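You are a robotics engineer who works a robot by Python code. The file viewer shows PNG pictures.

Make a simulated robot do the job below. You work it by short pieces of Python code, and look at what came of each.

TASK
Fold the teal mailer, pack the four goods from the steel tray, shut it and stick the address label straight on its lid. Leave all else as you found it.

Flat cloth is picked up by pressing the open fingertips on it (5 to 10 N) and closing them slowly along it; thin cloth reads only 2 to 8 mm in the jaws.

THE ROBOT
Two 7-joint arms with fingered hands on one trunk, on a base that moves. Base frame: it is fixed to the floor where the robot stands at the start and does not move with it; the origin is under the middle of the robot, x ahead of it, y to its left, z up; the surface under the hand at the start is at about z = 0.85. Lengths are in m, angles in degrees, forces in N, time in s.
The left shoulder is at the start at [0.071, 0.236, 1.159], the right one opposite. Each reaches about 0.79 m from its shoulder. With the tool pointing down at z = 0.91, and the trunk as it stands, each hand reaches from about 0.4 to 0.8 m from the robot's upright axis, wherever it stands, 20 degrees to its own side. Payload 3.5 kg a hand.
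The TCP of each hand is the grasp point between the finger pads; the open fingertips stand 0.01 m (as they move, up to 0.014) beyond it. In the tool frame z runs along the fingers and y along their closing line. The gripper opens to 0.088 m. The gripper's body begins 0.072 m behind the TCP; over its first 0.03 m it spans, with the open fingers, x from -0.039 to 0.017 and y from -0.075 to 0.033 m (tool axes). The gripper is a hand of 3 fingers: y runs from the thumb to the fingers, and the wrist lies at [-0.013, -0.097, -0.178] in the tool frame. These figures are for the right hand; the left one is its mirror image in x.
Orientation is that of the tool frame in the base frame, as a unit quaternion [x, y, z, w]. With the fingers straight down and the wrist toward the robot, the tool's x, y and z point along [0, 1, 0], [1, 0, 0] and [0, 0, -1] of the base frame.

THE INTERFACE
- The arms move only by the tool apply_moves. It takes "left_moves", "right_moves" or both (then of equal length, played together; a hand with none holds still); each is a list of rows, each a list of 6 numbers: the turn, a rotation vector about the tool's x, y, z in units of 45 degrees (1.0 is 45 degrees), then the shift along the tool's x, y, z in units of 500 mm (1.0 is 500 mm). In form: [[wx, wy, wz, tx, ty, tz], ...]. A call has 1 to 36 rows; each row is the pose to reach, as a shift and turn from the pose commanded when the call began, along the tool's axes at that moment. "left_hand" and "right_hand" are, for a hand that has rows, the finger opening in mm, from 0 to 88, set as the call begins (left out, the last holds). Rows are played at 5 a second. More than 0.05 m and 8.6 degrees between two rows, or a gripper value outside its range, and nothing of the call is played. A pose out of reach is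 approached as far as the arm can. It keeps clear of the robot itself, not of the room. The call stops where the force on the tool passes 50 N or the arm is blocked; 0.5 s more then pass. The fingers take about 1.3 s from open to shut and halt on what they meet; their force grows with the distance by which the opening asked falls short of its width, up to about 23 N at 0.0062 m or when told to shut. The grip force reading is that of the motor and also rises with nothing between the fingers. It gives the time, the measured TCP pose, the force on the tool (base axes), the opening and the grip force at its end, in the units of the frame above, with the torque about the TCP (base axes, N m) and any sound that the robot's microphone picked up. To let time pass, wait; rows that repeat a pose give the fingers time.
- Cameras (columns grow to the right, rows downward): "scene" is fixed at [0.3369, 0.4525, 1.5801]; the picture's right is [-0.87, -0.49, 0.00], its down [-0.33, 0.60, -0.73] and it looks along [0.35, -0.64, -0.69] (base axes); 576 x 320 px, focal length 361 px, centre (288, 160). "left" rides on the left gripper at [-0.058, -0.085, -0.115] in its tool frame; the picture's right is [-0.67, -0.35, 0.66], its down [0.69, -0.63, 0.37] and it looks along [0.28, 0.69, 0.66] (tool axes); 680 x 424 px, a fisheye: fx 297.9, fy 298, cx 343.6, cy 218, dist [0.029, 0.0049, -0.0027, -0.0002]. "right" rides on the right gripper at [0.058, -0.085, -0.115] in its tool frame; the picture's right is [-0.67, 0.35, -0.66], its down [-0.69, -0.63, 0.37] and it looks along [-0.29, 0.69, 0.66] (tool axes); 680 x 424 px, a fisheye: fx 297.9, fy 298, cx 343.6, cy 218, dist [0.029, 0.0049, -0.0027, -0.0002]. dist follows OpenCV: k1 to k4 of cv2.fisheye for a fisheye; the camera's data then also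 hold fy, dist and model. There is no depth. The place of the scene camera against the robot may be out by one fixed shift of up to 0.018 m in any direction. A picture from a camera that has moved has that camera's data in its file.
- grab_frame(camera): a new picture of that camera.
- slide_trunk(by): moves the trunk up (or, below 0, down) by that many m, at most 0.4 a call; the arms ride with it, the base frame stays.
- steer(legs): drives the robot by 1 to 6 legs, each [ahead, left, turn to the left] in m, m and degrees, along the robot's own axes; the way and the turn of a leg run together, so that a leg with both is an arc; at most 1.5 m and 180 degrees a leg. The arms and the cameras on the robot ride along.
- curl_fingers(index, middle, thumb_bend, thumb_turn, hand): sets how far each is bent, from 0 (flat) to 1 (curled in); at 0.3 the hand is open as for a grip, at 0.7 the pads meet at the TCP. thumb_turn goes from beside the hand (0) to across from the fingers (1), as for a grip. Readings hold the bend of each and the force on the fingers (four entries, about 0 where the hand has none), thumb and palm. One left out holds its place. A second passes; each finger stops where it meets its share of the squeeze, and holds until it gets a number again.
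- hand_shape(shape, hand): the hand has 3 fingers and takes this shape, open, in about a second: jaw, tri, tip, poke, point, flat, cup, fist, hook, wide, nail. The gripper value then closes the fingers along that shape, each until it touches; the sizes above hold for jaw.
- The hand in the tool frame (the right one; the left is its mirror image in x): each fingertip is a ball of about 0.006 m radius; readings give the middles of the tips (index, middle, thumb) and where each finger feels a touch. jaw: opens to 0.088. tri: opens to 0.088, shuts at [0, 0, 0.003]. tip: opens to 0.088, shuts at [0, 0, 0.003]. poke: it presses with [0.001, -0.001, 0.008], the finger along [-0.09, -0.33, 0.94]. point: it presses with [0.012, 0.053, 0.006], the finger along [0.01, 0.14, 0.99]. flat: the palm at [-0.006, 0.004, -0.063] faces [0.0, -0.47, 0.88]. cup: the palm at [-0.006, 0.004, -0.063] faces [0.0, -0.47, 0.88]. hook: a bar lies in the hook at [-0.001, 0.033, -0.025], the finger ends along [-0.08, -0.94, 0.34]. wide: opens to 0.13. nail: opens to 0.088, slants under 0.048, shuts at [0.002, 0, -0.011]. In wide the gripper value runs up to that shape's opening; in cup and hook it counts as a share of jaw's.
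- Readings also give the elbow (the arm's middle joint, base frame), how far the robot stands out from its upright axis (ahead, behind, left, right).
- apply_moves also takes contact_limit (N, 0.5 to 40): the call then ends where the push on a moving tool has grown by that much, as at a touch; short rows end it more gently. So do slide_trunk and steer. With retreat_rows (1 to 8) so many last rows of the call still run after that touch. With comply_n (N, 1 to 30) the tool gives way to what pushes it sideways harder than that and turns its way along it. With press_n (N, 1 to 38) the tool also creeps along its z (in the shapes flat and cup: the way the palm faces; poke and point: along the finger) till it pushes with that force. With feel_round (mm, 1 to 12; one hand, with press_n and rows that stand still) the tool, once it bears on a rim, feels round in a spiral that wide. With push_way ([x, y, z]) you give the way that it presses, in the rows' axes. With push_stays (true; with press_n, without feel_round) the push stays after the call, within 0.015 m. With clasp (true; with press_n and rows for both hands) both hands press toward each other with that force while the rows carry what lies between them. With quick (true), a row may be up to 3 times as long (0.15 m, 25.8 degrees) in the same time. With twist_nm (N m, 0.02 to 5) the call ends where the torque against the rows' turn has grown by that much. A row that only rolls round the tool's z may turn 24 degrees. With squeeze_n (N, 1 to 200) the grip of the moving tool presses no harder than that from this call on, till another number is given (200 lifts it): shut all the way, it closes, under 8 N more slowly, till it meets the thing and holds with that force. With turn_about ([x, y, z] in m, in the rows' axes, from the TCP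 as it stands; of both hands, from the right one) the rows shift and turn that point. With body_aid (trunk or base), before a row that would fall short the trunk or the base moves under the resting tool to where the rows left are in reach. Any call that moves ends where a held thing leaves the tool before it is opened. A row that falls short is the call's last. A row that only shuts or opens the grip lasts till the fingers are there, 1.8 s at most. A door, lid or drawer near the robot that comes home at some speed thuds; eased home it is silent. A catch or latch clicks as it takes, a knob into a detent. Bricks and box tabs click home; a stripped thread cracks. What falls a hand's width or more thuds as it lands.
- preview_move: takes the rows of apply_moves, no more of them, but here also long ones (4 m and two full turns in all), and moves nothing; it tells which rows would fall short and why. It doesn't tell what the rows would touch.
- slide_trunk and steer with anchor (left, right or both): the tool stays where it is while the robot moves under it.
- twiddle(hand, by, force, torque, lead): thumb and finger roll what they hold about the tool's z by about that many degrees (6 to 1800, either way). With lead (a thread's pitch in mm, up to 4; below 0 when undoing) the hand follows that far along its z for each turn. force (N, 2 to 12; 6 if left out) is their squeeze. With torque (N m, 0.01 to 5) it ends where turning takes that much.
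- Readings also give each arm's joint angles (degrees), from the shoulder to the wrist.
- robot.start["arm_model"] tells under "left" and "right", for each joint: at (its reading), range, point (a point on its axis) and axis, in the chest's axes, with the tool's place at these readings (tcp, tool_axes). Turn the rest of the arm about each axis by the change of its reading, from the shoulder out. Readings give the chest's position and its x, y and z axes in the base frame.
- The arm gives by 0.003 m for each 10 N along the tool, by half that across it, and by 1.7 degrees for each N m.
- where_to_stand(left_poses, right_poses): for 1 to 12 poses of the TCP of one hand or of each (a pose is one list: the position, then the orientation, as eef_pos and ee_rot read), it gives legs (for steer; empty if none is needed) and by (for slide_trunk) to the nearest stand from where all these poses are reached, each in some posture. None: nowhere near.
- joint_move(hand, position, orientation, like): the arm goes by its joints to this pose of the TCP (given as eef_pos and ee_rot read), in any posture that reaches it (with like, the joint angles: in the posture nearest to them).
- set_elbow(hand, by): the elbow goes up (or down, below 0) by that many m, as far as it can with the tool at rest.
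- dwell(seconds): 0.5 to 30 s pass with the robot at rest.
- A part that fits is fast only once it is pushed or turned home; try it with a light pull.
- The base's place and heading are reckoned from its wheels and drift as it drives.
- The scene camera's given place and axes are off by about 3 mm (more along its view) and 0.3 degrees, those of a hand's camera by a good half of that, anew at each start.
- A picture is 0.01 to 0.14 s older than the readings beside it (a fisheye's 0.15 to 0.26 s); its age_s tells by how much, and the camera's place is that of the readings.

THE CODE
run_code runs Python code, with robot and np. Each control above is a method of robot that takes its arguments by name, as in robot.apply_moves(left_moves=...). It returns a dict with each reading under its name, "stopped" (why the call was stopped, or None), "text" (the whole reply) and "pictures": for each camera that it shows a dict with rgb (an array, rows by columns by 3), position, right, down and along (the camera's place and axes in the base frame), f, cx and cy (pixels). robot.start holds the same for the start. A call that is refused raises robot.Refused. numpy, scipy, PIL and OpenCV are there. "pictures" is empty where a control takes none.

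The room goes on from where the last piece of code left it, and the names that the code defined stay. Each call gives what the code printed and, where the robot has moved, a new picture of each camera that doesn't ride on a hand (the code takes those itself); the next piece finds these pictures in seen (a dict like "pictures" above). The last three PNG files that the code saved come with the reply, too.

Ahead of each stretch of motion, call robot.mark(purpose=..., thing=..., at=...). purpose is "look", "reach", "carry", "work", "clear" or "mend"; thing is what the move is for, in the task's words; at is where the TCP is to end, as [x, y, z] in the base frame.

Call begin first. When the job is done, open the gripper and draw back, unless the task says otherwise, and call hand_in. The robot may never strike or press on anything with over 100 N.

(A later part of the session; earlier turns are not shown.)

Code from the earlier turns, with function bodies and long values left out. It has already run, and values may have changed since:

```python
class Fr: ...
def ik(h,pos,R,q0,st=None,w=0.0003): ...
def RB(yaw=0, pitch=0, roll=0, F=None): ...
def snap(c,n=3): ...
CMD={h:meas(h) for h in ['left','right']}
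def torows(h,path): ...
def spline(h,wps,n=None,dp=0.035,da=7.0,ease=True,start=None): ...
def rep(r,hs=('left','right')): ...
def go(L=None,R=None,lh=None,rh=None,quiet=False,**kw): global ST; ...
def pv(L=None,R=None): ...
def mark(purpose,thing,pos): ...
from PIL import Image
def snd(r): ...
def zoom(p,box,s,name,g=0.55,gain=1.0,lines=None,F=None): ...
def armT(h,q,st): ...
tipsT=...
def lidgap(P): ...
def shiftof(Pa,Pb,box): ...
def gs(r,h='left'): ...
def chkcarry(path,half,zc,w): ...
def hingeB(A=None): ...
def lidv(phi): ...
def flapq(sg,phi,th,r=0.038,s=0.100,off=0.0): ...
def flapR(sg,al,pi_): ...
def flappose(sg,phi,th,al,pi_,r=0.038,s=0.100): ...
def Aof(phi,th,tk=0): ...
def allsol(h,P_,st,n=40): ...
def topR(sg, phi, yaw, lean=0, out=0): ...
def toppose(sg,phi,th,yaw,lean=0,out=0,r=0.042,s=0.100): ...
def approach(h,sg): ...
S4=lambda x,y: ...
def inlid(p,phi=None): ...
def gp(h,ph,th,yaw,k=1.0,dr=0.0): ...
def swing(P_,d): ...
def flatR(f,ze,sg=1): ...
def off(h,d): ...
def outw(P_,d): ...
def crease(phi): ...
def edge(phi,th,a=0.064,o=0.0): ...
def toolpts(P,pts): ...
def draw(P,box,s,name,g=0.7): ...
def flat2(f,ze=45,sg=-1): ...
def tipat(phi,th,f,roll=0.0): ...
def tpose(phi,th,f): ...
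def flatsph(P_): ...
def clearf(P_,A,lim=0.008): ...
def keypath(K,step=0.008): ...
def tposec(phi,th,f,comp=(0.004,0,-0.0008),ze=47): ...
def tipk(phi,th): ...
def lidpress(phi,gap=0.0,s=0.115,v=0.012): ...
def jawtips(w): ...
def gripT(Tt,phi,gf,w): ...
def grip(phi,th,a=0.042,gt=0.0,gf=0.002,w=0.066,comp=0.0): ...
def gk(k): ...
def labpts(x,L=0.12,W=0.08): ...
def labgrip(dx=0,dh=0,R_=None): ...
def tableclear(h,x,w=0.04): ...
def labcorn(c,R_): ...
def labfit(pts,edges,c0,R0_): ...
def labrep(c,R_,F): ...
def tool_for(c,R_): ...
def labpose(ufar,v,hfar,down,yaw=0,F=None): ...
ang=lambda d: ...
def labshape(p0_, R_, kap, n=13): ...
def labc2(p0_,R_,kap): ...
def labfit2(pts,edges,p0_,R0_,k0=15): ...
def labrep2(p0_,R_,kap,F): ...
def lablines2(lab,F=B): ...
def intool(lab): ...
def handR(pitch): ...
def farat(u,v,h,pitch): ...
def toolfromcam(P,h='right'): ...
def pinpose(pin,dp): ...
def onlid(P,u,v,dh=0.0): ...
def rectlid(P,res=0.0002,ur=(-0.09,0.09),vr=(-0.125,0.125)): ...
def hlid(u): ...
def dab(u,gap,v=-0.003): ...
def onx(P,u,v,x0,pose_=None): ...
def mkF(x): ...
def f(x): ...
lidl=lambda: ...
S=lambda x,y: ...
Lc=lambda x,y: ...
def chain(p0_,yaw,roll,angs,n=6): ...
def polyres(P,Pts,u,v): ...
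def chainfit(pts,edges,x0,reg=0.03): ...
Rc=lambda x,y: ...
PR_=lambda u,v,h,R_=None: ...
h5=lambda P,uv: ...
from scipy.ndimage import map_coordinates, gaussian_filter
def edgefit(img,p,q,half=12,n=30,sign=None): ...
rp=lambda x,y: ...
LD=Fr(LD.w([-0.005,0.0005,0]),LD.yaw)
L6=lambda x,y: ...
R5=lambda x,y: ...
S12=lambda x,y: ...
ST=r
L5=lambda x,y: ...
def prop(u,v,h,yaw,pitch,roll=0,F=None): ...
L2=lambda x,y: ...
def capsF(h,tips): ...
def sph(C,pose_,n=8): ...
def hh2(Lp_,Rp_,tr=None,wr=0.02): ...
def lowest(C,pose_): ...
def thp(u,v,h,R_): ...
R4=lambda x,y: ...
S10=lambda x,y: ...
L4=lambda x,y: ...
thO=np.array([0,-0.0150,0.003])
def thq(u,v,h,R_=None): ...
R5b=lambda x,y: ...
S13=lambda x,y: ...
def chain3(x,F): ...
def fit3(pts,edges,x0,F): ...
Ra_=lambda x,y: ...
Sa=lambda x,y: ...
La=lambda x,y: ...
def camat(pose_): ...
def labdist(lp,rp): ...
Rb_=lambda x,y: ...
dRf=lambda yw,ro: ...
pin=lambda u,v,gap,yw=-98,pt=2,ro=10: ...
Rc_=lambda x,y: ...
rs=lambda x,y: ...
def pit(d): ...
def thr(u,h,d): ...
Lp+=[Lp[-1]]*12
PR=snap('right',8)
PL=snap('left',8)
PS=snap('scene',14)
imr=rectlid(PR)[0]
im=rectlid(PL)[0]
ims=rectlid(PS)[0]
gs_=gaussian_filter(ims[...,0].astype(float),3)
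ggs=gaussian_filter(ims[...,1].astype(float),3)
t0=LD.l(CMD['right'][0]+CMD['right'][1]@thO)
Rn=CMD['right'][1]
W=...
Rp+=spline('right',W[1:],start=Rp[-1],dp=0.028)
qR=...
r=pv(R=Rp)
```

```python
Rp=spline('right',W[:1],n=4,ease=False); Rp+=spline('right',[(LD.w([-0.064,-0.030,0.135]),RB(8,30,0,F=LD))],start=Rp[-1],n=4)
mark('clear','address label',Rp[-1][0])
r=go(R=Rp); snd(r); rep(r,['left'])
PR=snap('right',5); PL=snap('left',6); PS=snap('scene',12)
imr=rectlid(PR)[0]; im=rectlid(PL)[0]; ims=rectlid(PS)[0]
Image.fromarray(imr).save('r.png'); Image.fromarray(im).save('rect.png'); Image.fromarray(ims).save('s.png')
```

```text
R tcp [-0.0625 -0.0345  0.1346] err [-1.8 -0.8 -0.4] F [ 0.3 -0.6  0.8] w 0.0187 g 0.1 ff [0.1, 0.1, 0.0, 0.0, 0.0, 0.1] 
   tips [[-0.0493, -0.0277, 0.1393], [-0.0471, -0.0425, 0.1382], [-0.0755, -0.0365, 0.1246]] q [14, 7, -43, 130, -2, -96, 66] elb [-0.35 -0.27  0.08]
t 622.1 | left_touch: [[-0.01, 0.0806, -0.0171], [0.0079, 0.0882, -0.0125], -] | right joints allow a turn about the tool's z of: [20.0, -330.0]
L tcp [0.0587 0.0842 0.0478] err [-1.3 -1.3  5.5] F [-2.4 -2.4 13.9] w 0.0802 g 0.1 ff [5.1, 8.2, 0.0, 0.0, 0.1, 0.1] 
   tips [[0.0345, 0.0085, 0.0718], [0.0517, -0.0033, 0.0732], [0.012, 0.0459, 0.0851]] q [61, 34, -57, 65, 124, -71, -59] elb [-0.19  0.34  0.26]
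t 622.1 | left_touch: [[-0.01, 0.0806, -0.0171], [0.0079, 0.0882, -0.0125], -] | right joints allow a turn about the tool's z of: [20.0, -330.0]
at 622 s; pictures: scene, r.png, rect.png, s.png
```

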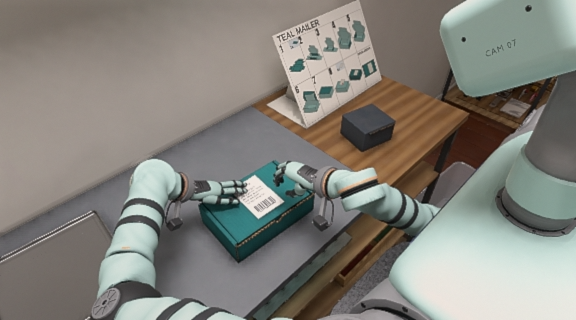

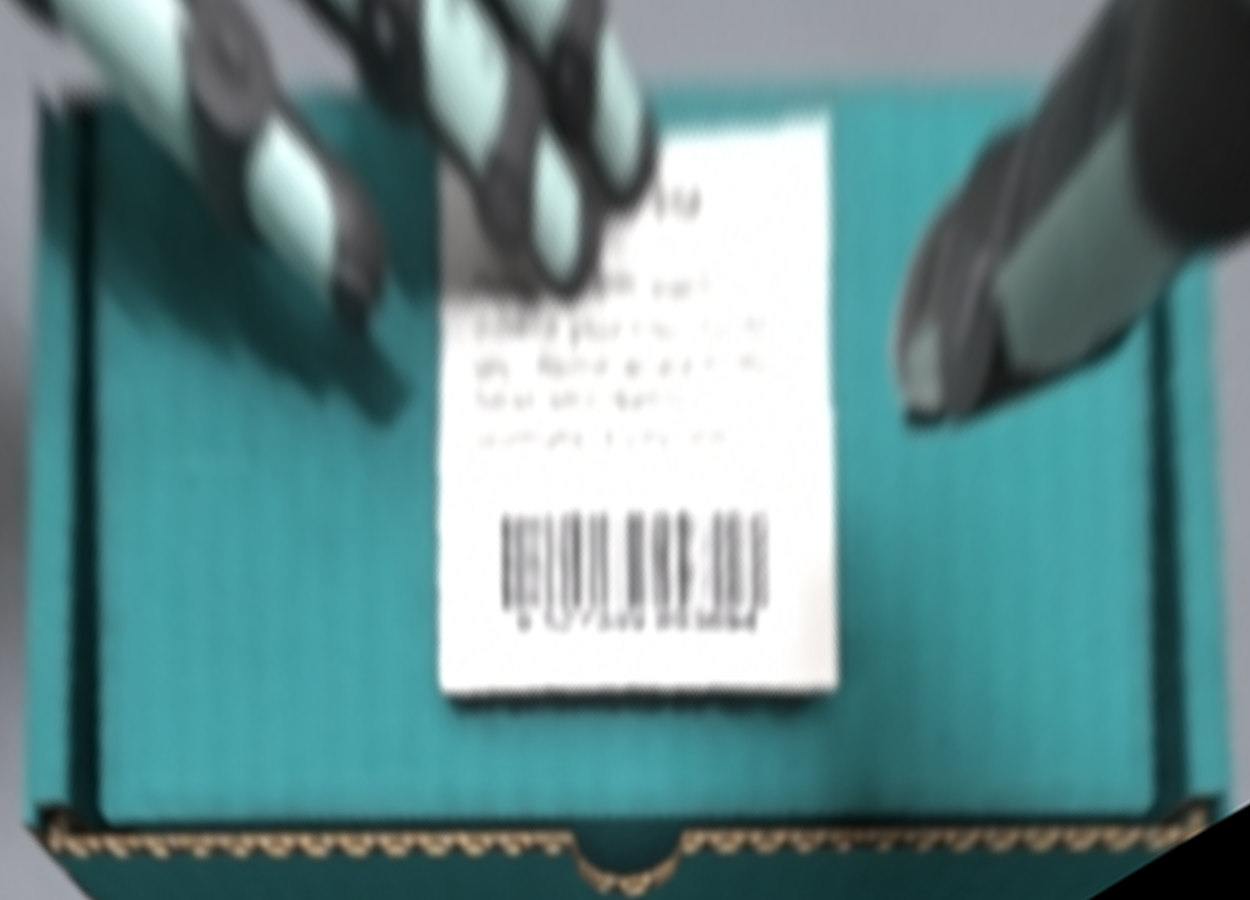

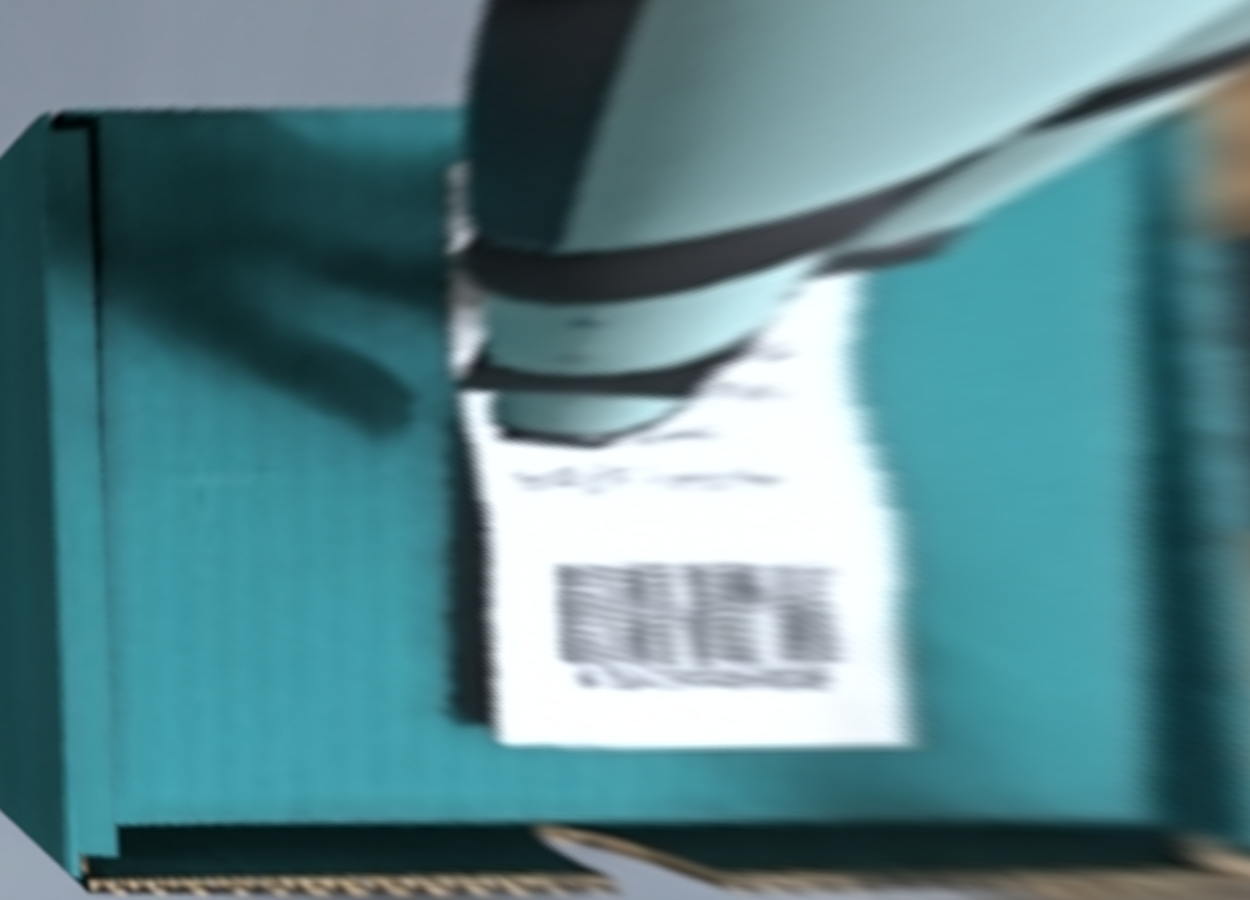

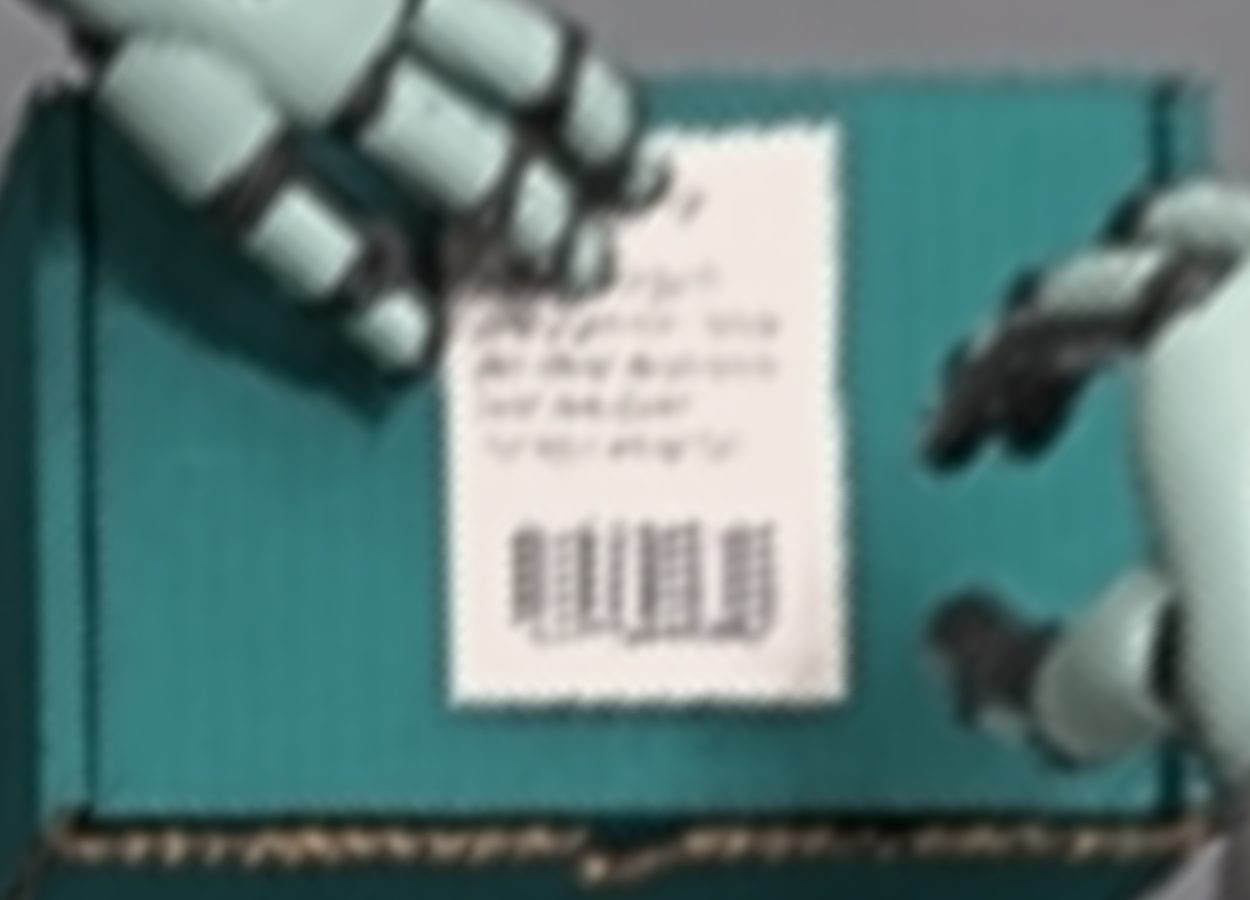

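```python
pin2=lambda u,v,gap:pin(u,v,gap,-98,0.5,10.5)
Lp=spline('left',[pin(0.0495,0.001,0.002),pin2(0.040,0.002,0.013),pin2(0.012,0.003,0.011)],n=10)
Rp=spline('right',[(LD.w([-0.050,-0.110,0.162]),RB(22,28,0,F=LD)),(LD.w([-0.040,-0.195,0.172]),RB(35,27,0,F=LD))],n=10)
print(max(np.linalg.norm(Rp[i+1][0]-Rp[i][0]) for i in range(9)),[hh2(a,b,None,0.06)[0] for a,b in zip(Lp,Rp)][:3])
r=robot.preview_move(left_moves=torows('left',Lp),right_moves=torows('right',Rp)); print(r['text'][:60]); assert r['text'].startswith('every row')
mark('work','address label',Lp[-1][0])
r=go(L=Lp,R=Rp,rh=60); snd(r)
PR=snap('right',5); PL=snap('left',6); PS=snap('scene',12)
imr=rectlid(PR)[0]; im=rectlid(PL)[0]; ims=rectlid(PS)[0]
Image.fromarray(im).save('rect.png'); Image.fromarray(ims).save('s.png'); zoom(PR,(0,60,400,424),3,'r.png',g=0.9);
```

```text
0.019844614877951 [99, 105, 112]
every row is in reach
left fingertips at the last pose, as n
L tcp [0.0203 0.0872 0.0662] err [-2.  -0.4 -0.6] F [ 0.8 -1.   0.4] w 0.0 g 0.1 ff [0.0, 0.0, 0.0, 0.0, 0.1, 0.0] 
   tips [[-0.0025, 0.0117, 0.0825], [0.0141, -0.0005, 0.0843], [-0.027, 0.0467, 0.1002]] q [62, 43, -61, 82, 118, -67, -48] elb [-0.2   0.37  0.28]
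R tcp [-0.0354 -0.1992  0.1722] err [ 1.9 -0.4  0.2] F [ 0.2 -0.6 -0.4] w 0.0576 g 0.1 ff [0.0, 0.0, 0.0, 0.0, 0.0, 0.0] 
   tips [[-0.0105, -0.1769, 0.1854], [-0.0021, -0.188, 0.1858], [-0.0611, -0.2168, 0.154]] q [9, 52, -9, 135, 60, -61, 34] elb [-0.36 -0.49  0.19]
t 625.5 | left joints allow a turn about the tool's z of: [200.0, -170.0] | right joints allow a turn about the tool's z of: [90.0, -270.0]
at 625 s; pictures: scene, rect.png, s.png, r.png
```

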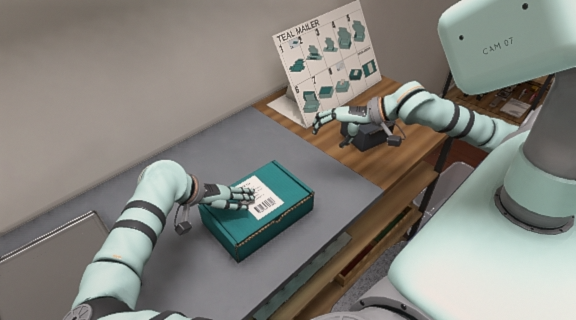

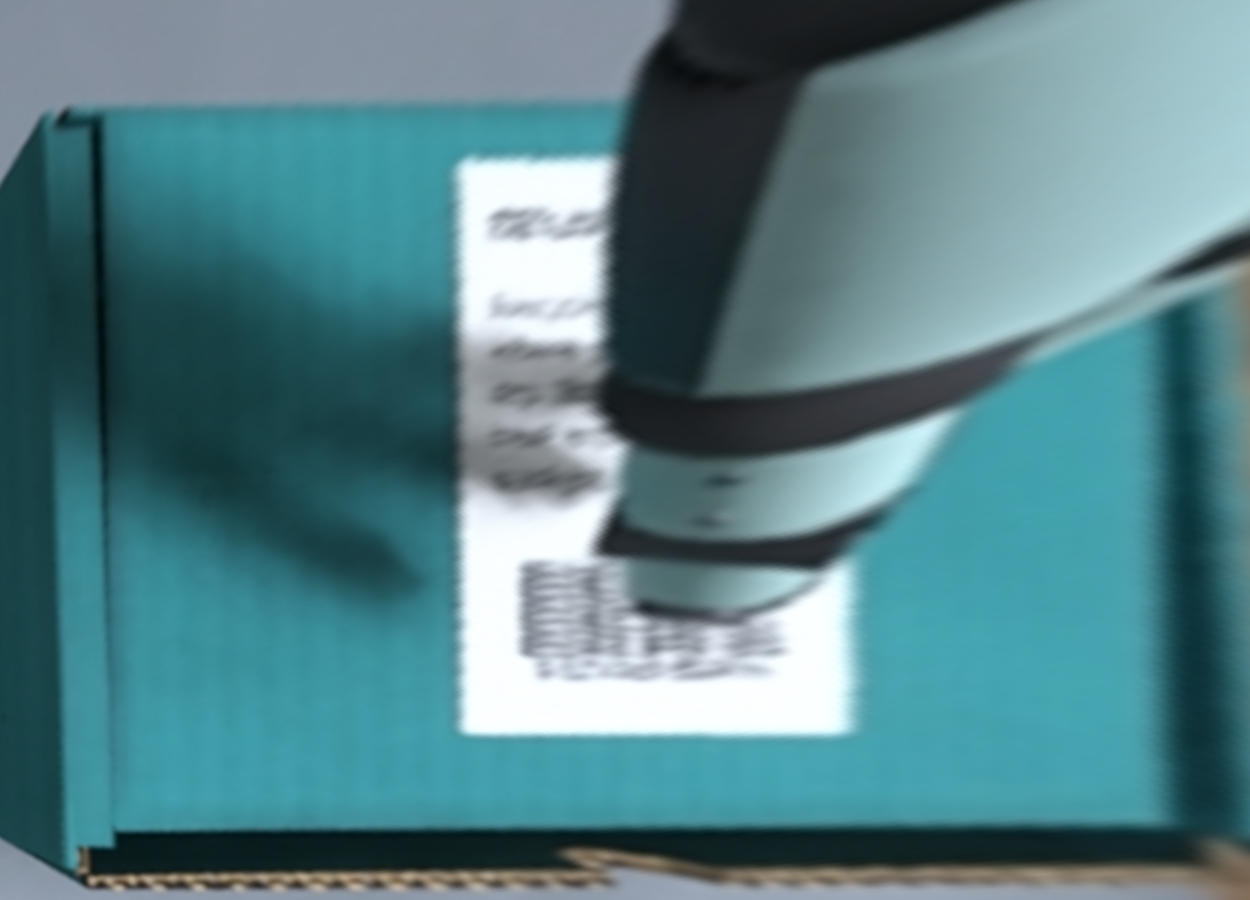

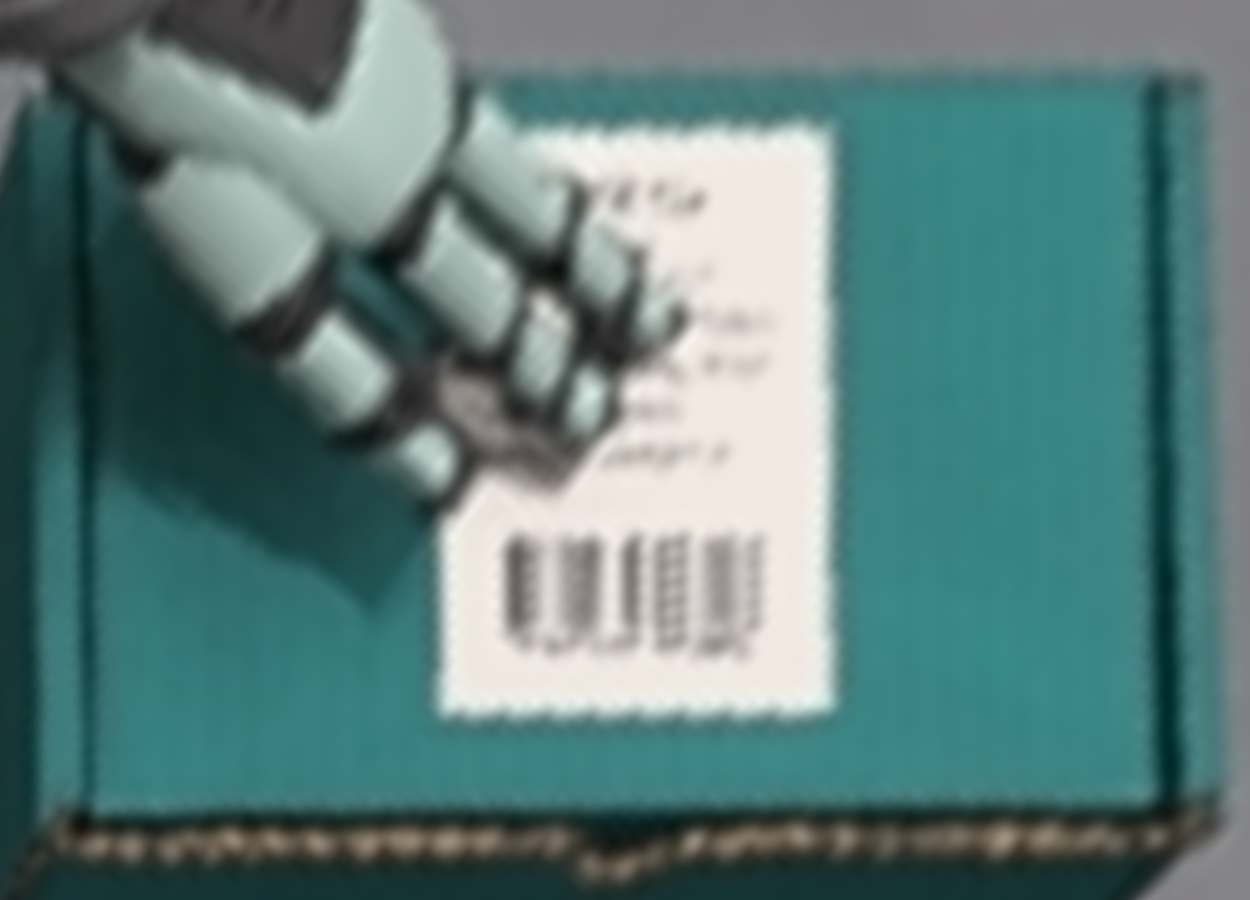

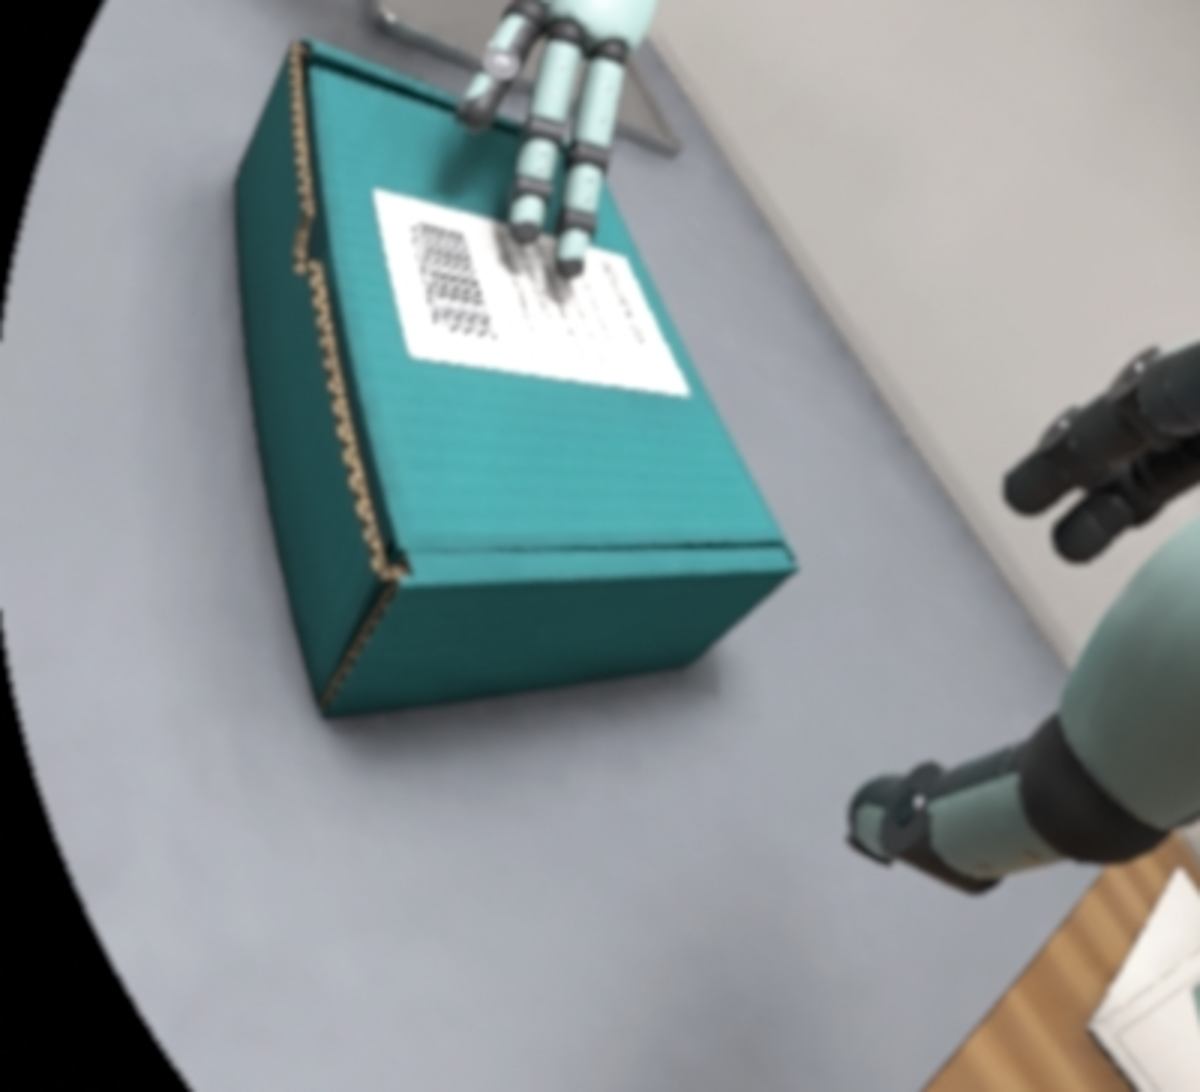

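```python
Lp=spline('left',[pin2(0.012,0.004,-0.010)],n=6); Lp+=[Lp[-1]]*2
mark('work','address label',Lp[-1][0])
r=go(L=Lp); snd(r); print(tipsT('left',LD))
PR=snap('right',4); zoom(PR,(70,60,280,270),6,'r.png',g=0.9);
```

```text
L tcp [0.0227 0.0864 0.0478] err [ 0.4 -2.2  2. ] F [1.9 1.  3.8] w 0.0803 g 0.1 ff [1.7, 1.8, 0.1, 0.0, 0.0, 0.1] 
   tips [[-0.0027, 0.0079, 0.0728], [0.0156, -0.0041, 0.0734], [-0.0244, 0.0462, 0.0825]] q [59, 41, -61, 80, 118, -66, -51] elb [-0.21  0.37  0.27]
t 627.7 | left_touch: [[-0.0103, 0.0819, -0.0204], [0.0089, 0.0913, -0.018], -] | left joints allow a turn about the tool's z of: [190.0, -170.0]
[[-0.0062  0.0119  0.0728]
 [ 0.0122 -0.      0.0734]
 [-0.028   0.0501  0.0825]]
at 628 s; pictures: scene, r.png
```

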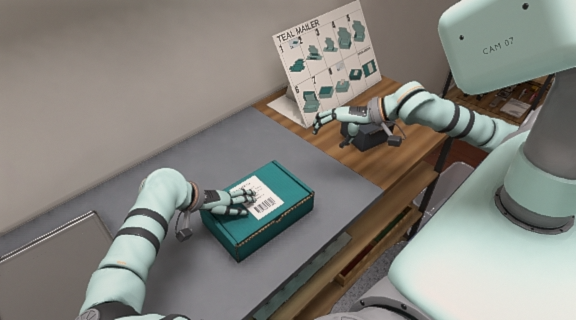

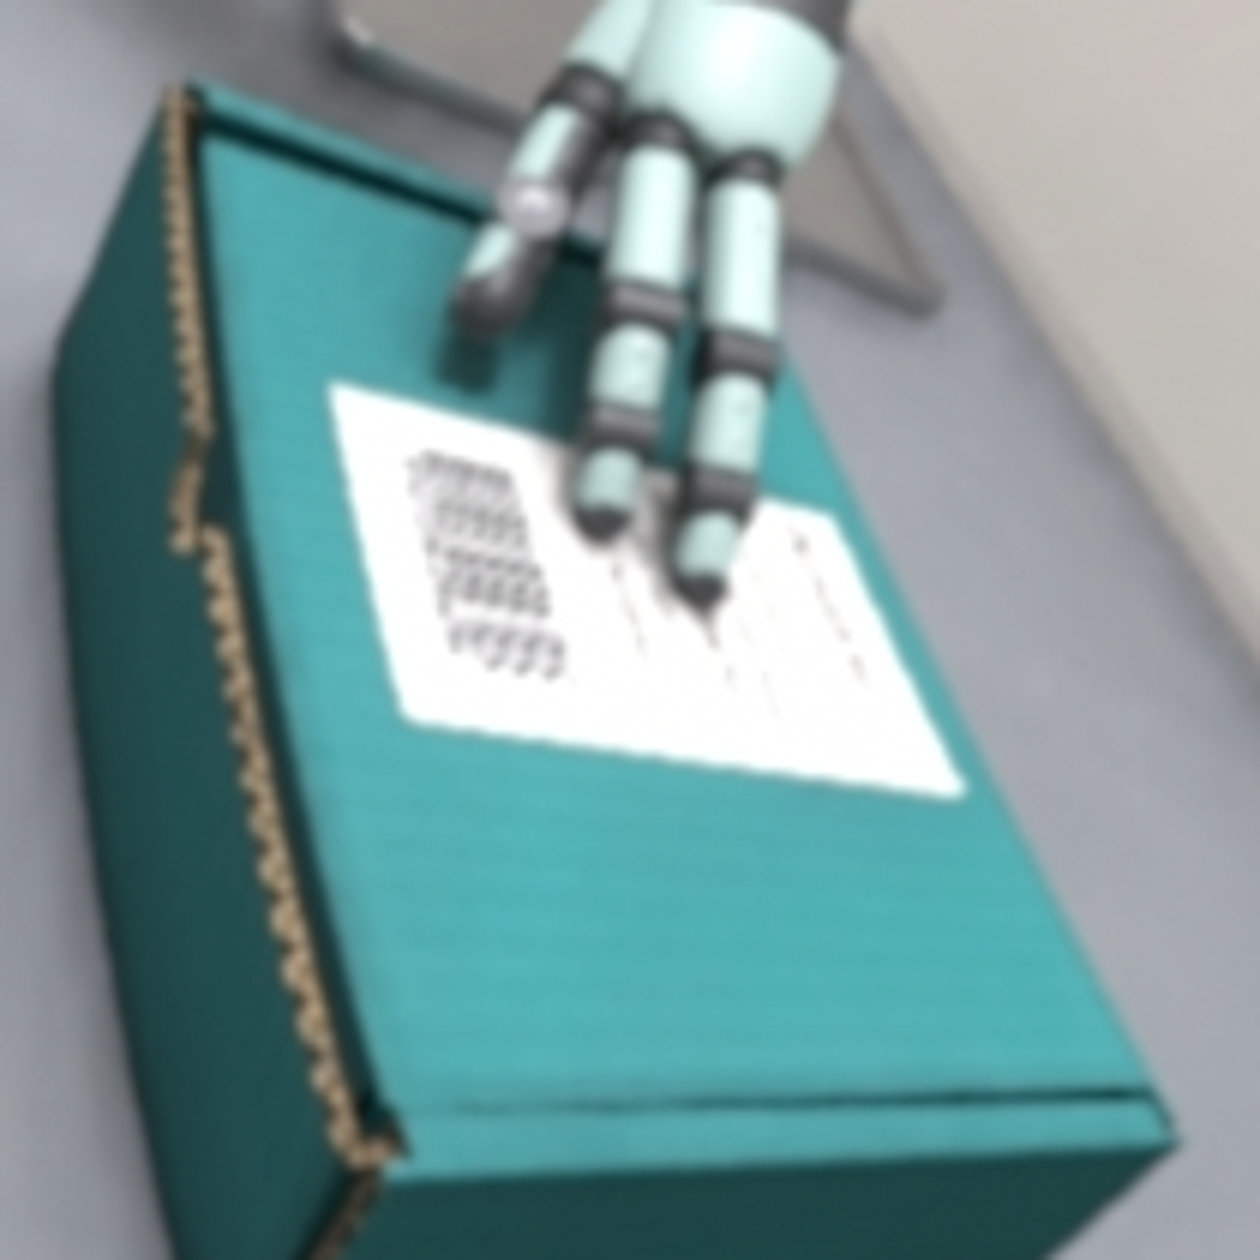

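```python
Lp=spline('left',[pin2(0.0115,0.005,-0.0145)],n=2); Lp+=[Lp[-1]]*2
mark('work','address label',Lp[-1][0])
r=go(L=Lp); snd(r); print(tipsT('left',LD))
PR=snap('right',4); zoom(PR,(70,60,280,270),6,'r.png',g=0.9);
```

```text
L tcp [0.0211 0.0885 0.0466] err [-0.7 -1.2  5.3] F [ 1.1  1.8 12.1] w 0.0 g 0.1 ff [6.1, 5.6, 0.0, 0.1, 0.0, 0.0] 
   tips [[-0.003, 0.0092, 0.0715], [0.0151, -0.0029, 0.0717], [-0.0257, 0.0487, 0.0822]] q [59, 41, -60, 80, 118, -65, -52] elb [-0.21  0.37  0.26]
t 629.0 | left_touch: [[-0.0103, 0.082, -0.0189], [0.0085, 0.0918, -0.0163], -] | left joints allow a turn about the tool's z of: [190.0, -170.0]
[[-0.0064  0.0132  0.0715]
 [ 0.0117  0.0012  0.0717]
 [-0.0292  0.0526  0.0822]]
at 629 s; pictures: scene, r.png
```

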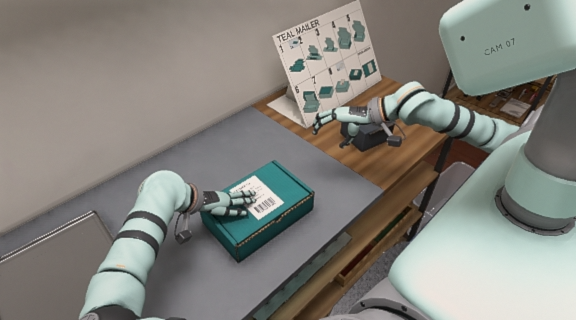

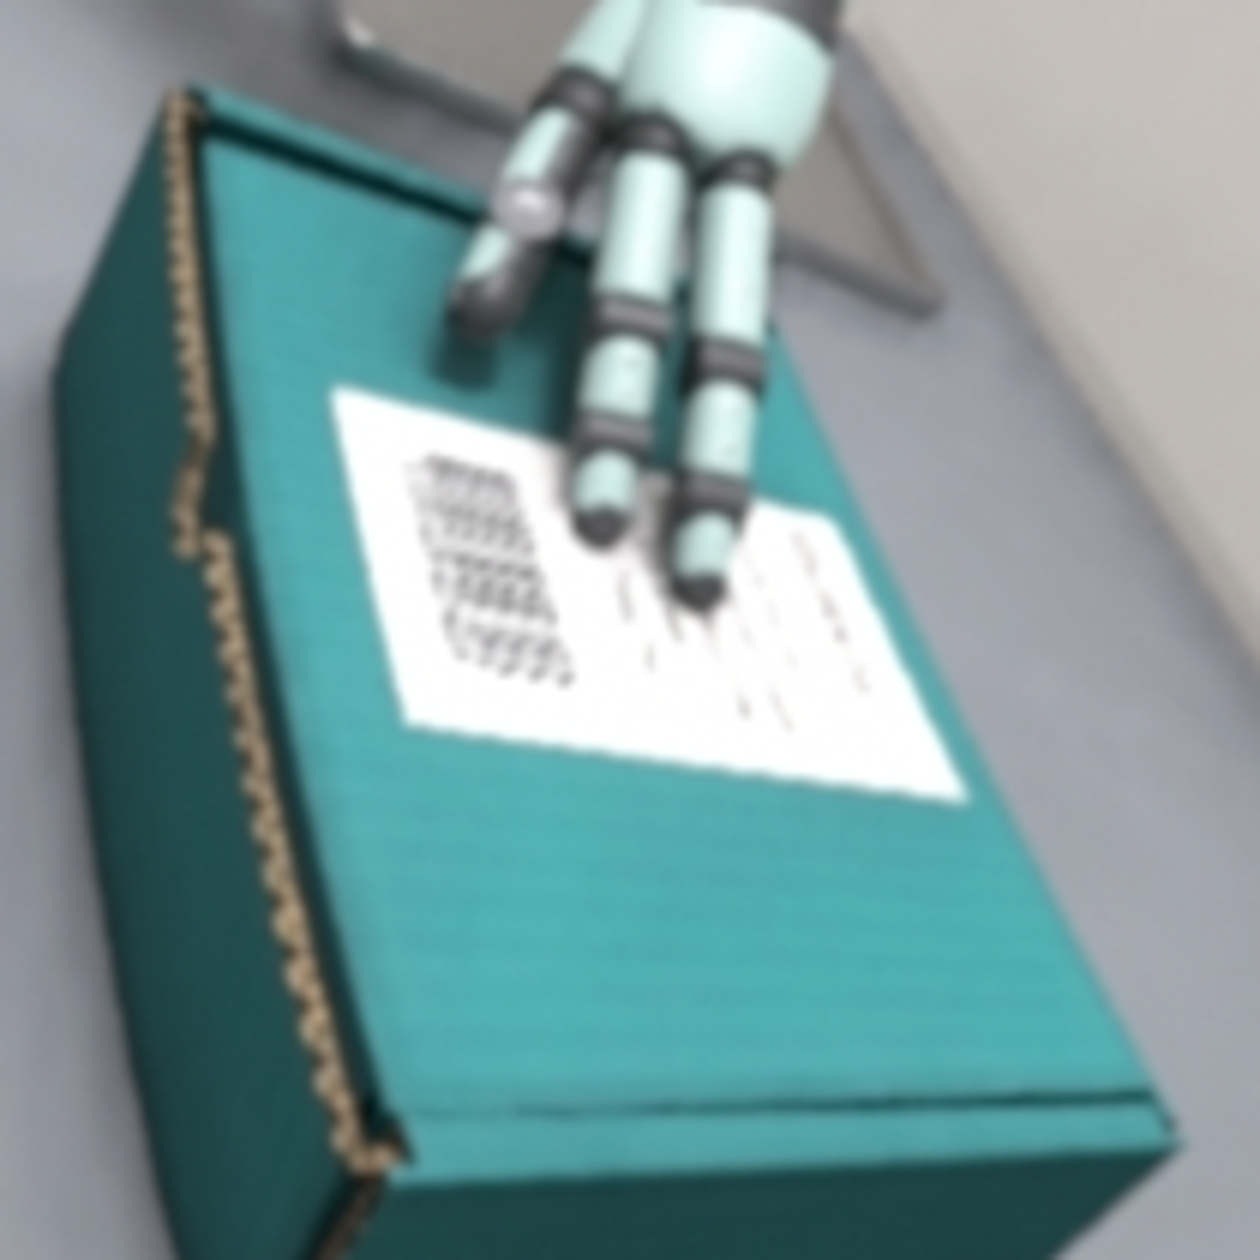

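```python
def hop(a,b,depth=-0.0135):
    m=((a[0]+b[0])/2,(a[1]+b[1])/2)
    W=[pin2(a[0],a[1]-0.001,0.004),pin2(m[0],m[1],0.012),pin2(b[0],b[1]-0.001,0.005),pin2(b[0],b[1],depth)]
    P_=spline('left',W,dp=0.008); return P_+[P_[-1]]*2
Lp=hop((0.0115,0.005),(0.031,-0.031)); print(len(Lp))
r=robot.preview_move(left_moves=torows('left',Lp)); assert r['text'].startswith('every row')
mark('work','address label',Lp[-1][0])
r=go(L=Lp); snd(r); print(tipsT('left',LD))
PR=snap('right',4); zoom(PR,(70,60,280,270),6,'r.png',g=0.9);
```

```text
15
L tcp [0.0406 0.0523 0.0491] err [-0.5 -1.2  6.2] F [ 0.2  2.  10.4] w 0.0 g 0.1 ff [4.5, 5.9, 0.0, 0.0, 0.0, 0.0] 
   tips [[0.016, -0.0269, 0.0736], [0.0341, -0.0397, 0.0731], [-0.0066, 0.0127, 0.0844]] q [62, 34, -61, 72, 117, -66, -52] elb [-0.19  0.33  0.26]
t 632.5 | left_touch: [[-0.0102, 0.0818, -0.019], [0.0095, 0.0909, -0.0161], -] | left joints allow a turn about the tool's z of: [80.0, -170.0]
[[ 0.0127 -0.0228  0.0736]
 [ 0.0308 -0.0356  0.0731]
 [-0.01    0.0167  0.0844]]
at 632 s; pictures: scene, r.png
```

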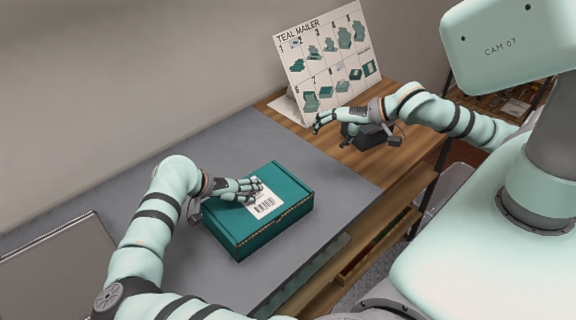

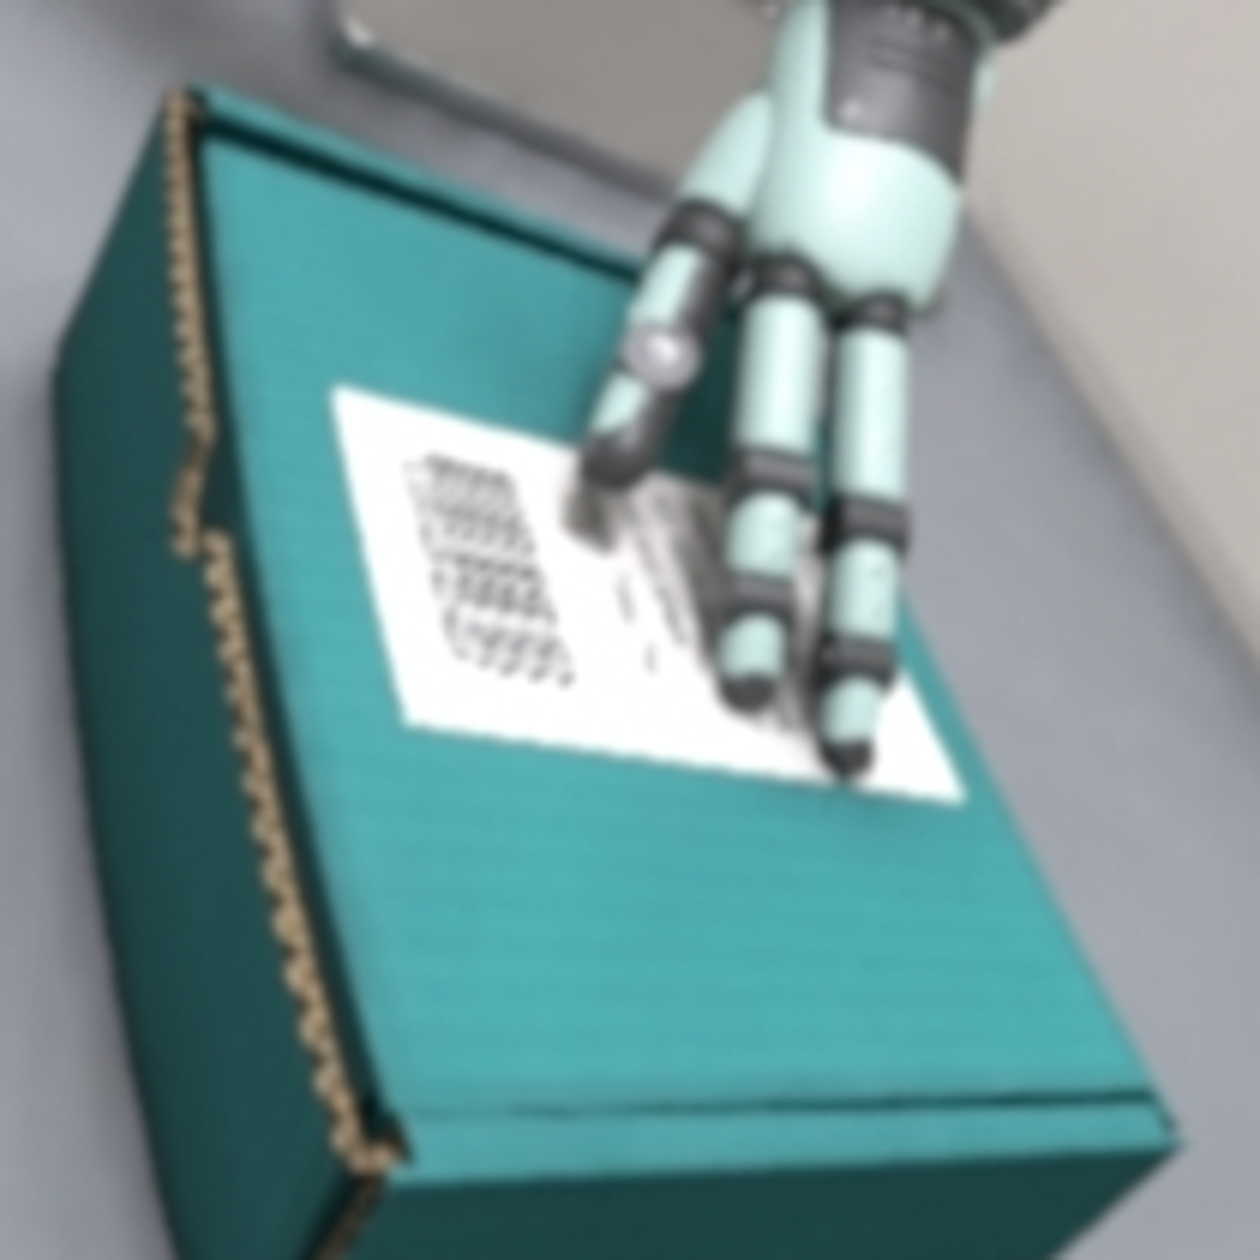

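```python
Lp=hop((0.031,-0.031),(-0.027,-0.029))
r=robot.preview_move(left_moves=torows('left',Lp)); assert r['text'].startswith('every row')
mark('work','address label',Lp[-1][0])
r=go(L=Lp); snd(r); print(tipsT('left',LD))
PR=snap('right',3); zoom(PR,(70,60,280,270),5,'r1.png',g=0.9)
assert not r['stopped'] and r['left_force'][2]<20
Lp=hop((-0.027,-0.029),(-0.027,0.009))
r=robot.preview_move(left_moves=torows('left',Lp)); assert r['text'].startswith('every row')
mark('work','address label',Lp[-1][0])
r=go(L=Lp); snd(r); print(tipsT('left',LD))
PR=snap('right',3); zoom(PR,(70,60,280,270),5,'r2.png',g=0.9);
```

```text
L tcp [-0.0163  0.0538  0.0471] err [ 0.5 -1.9  6. ] F [-0.2  2.6 12.7] w 0.0807 g 0.1 ff [2.0, 10.0, 0.0, 0.1, 0.1, 0.1] 
   tips [[-0.0409, -0.0241, 0.0719], [-0.0228, -0.036, 0.0713], [-0.0635, 0.0145, 0.0826]] q [58, 42, -64, 91, 110, -60, -43] elb [-0.21  0.37  0.26]
t 636.4 | left_touch: [[-0.0092, 0.0821, -0.0192], [0.0098, 0.0907, -0.0147], -] | left joints allow a turn about the tool's z of: [210.0, -150.0]
[[-0.0443 -0.0202  0.0719]
 [-0.0261 -0.0321  0.0713]
 [-0.067   0.0182  0.0826]]
L tcp [-0.0165  0.0944  0.0457] err [0.3 0.6 4.6] F [ 0.5  2.2 10.4] w 0.0 g 0.0 ff [5.2, 5.2, 0.0, 0.0, 0.1, 0.0] 
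   tips [[-0.0414, 0.0156, 0.0706], [-0.0228, 0.0031, 0.0708], [-0.0636, 0.0548, 0.0811]] q [56, 47, -61, 91, 114, -62, -47] elb [-0.23  0.39  0.26]
t 639.9 | left_touch: [[-0.0099, 0.0833, -0.0187], [0.009, 0.0923, -0.0167], -] | left joints allow a turn about the tool's z of: [200.0, -160.0]
[[-0.0448  0.0194  0.0706]
 [-0.0262  0.007   0.0708]
 [-0.0672  0.0585  0.0811]]
at 640 s; pictures: scene, r1.png, r2.png
```

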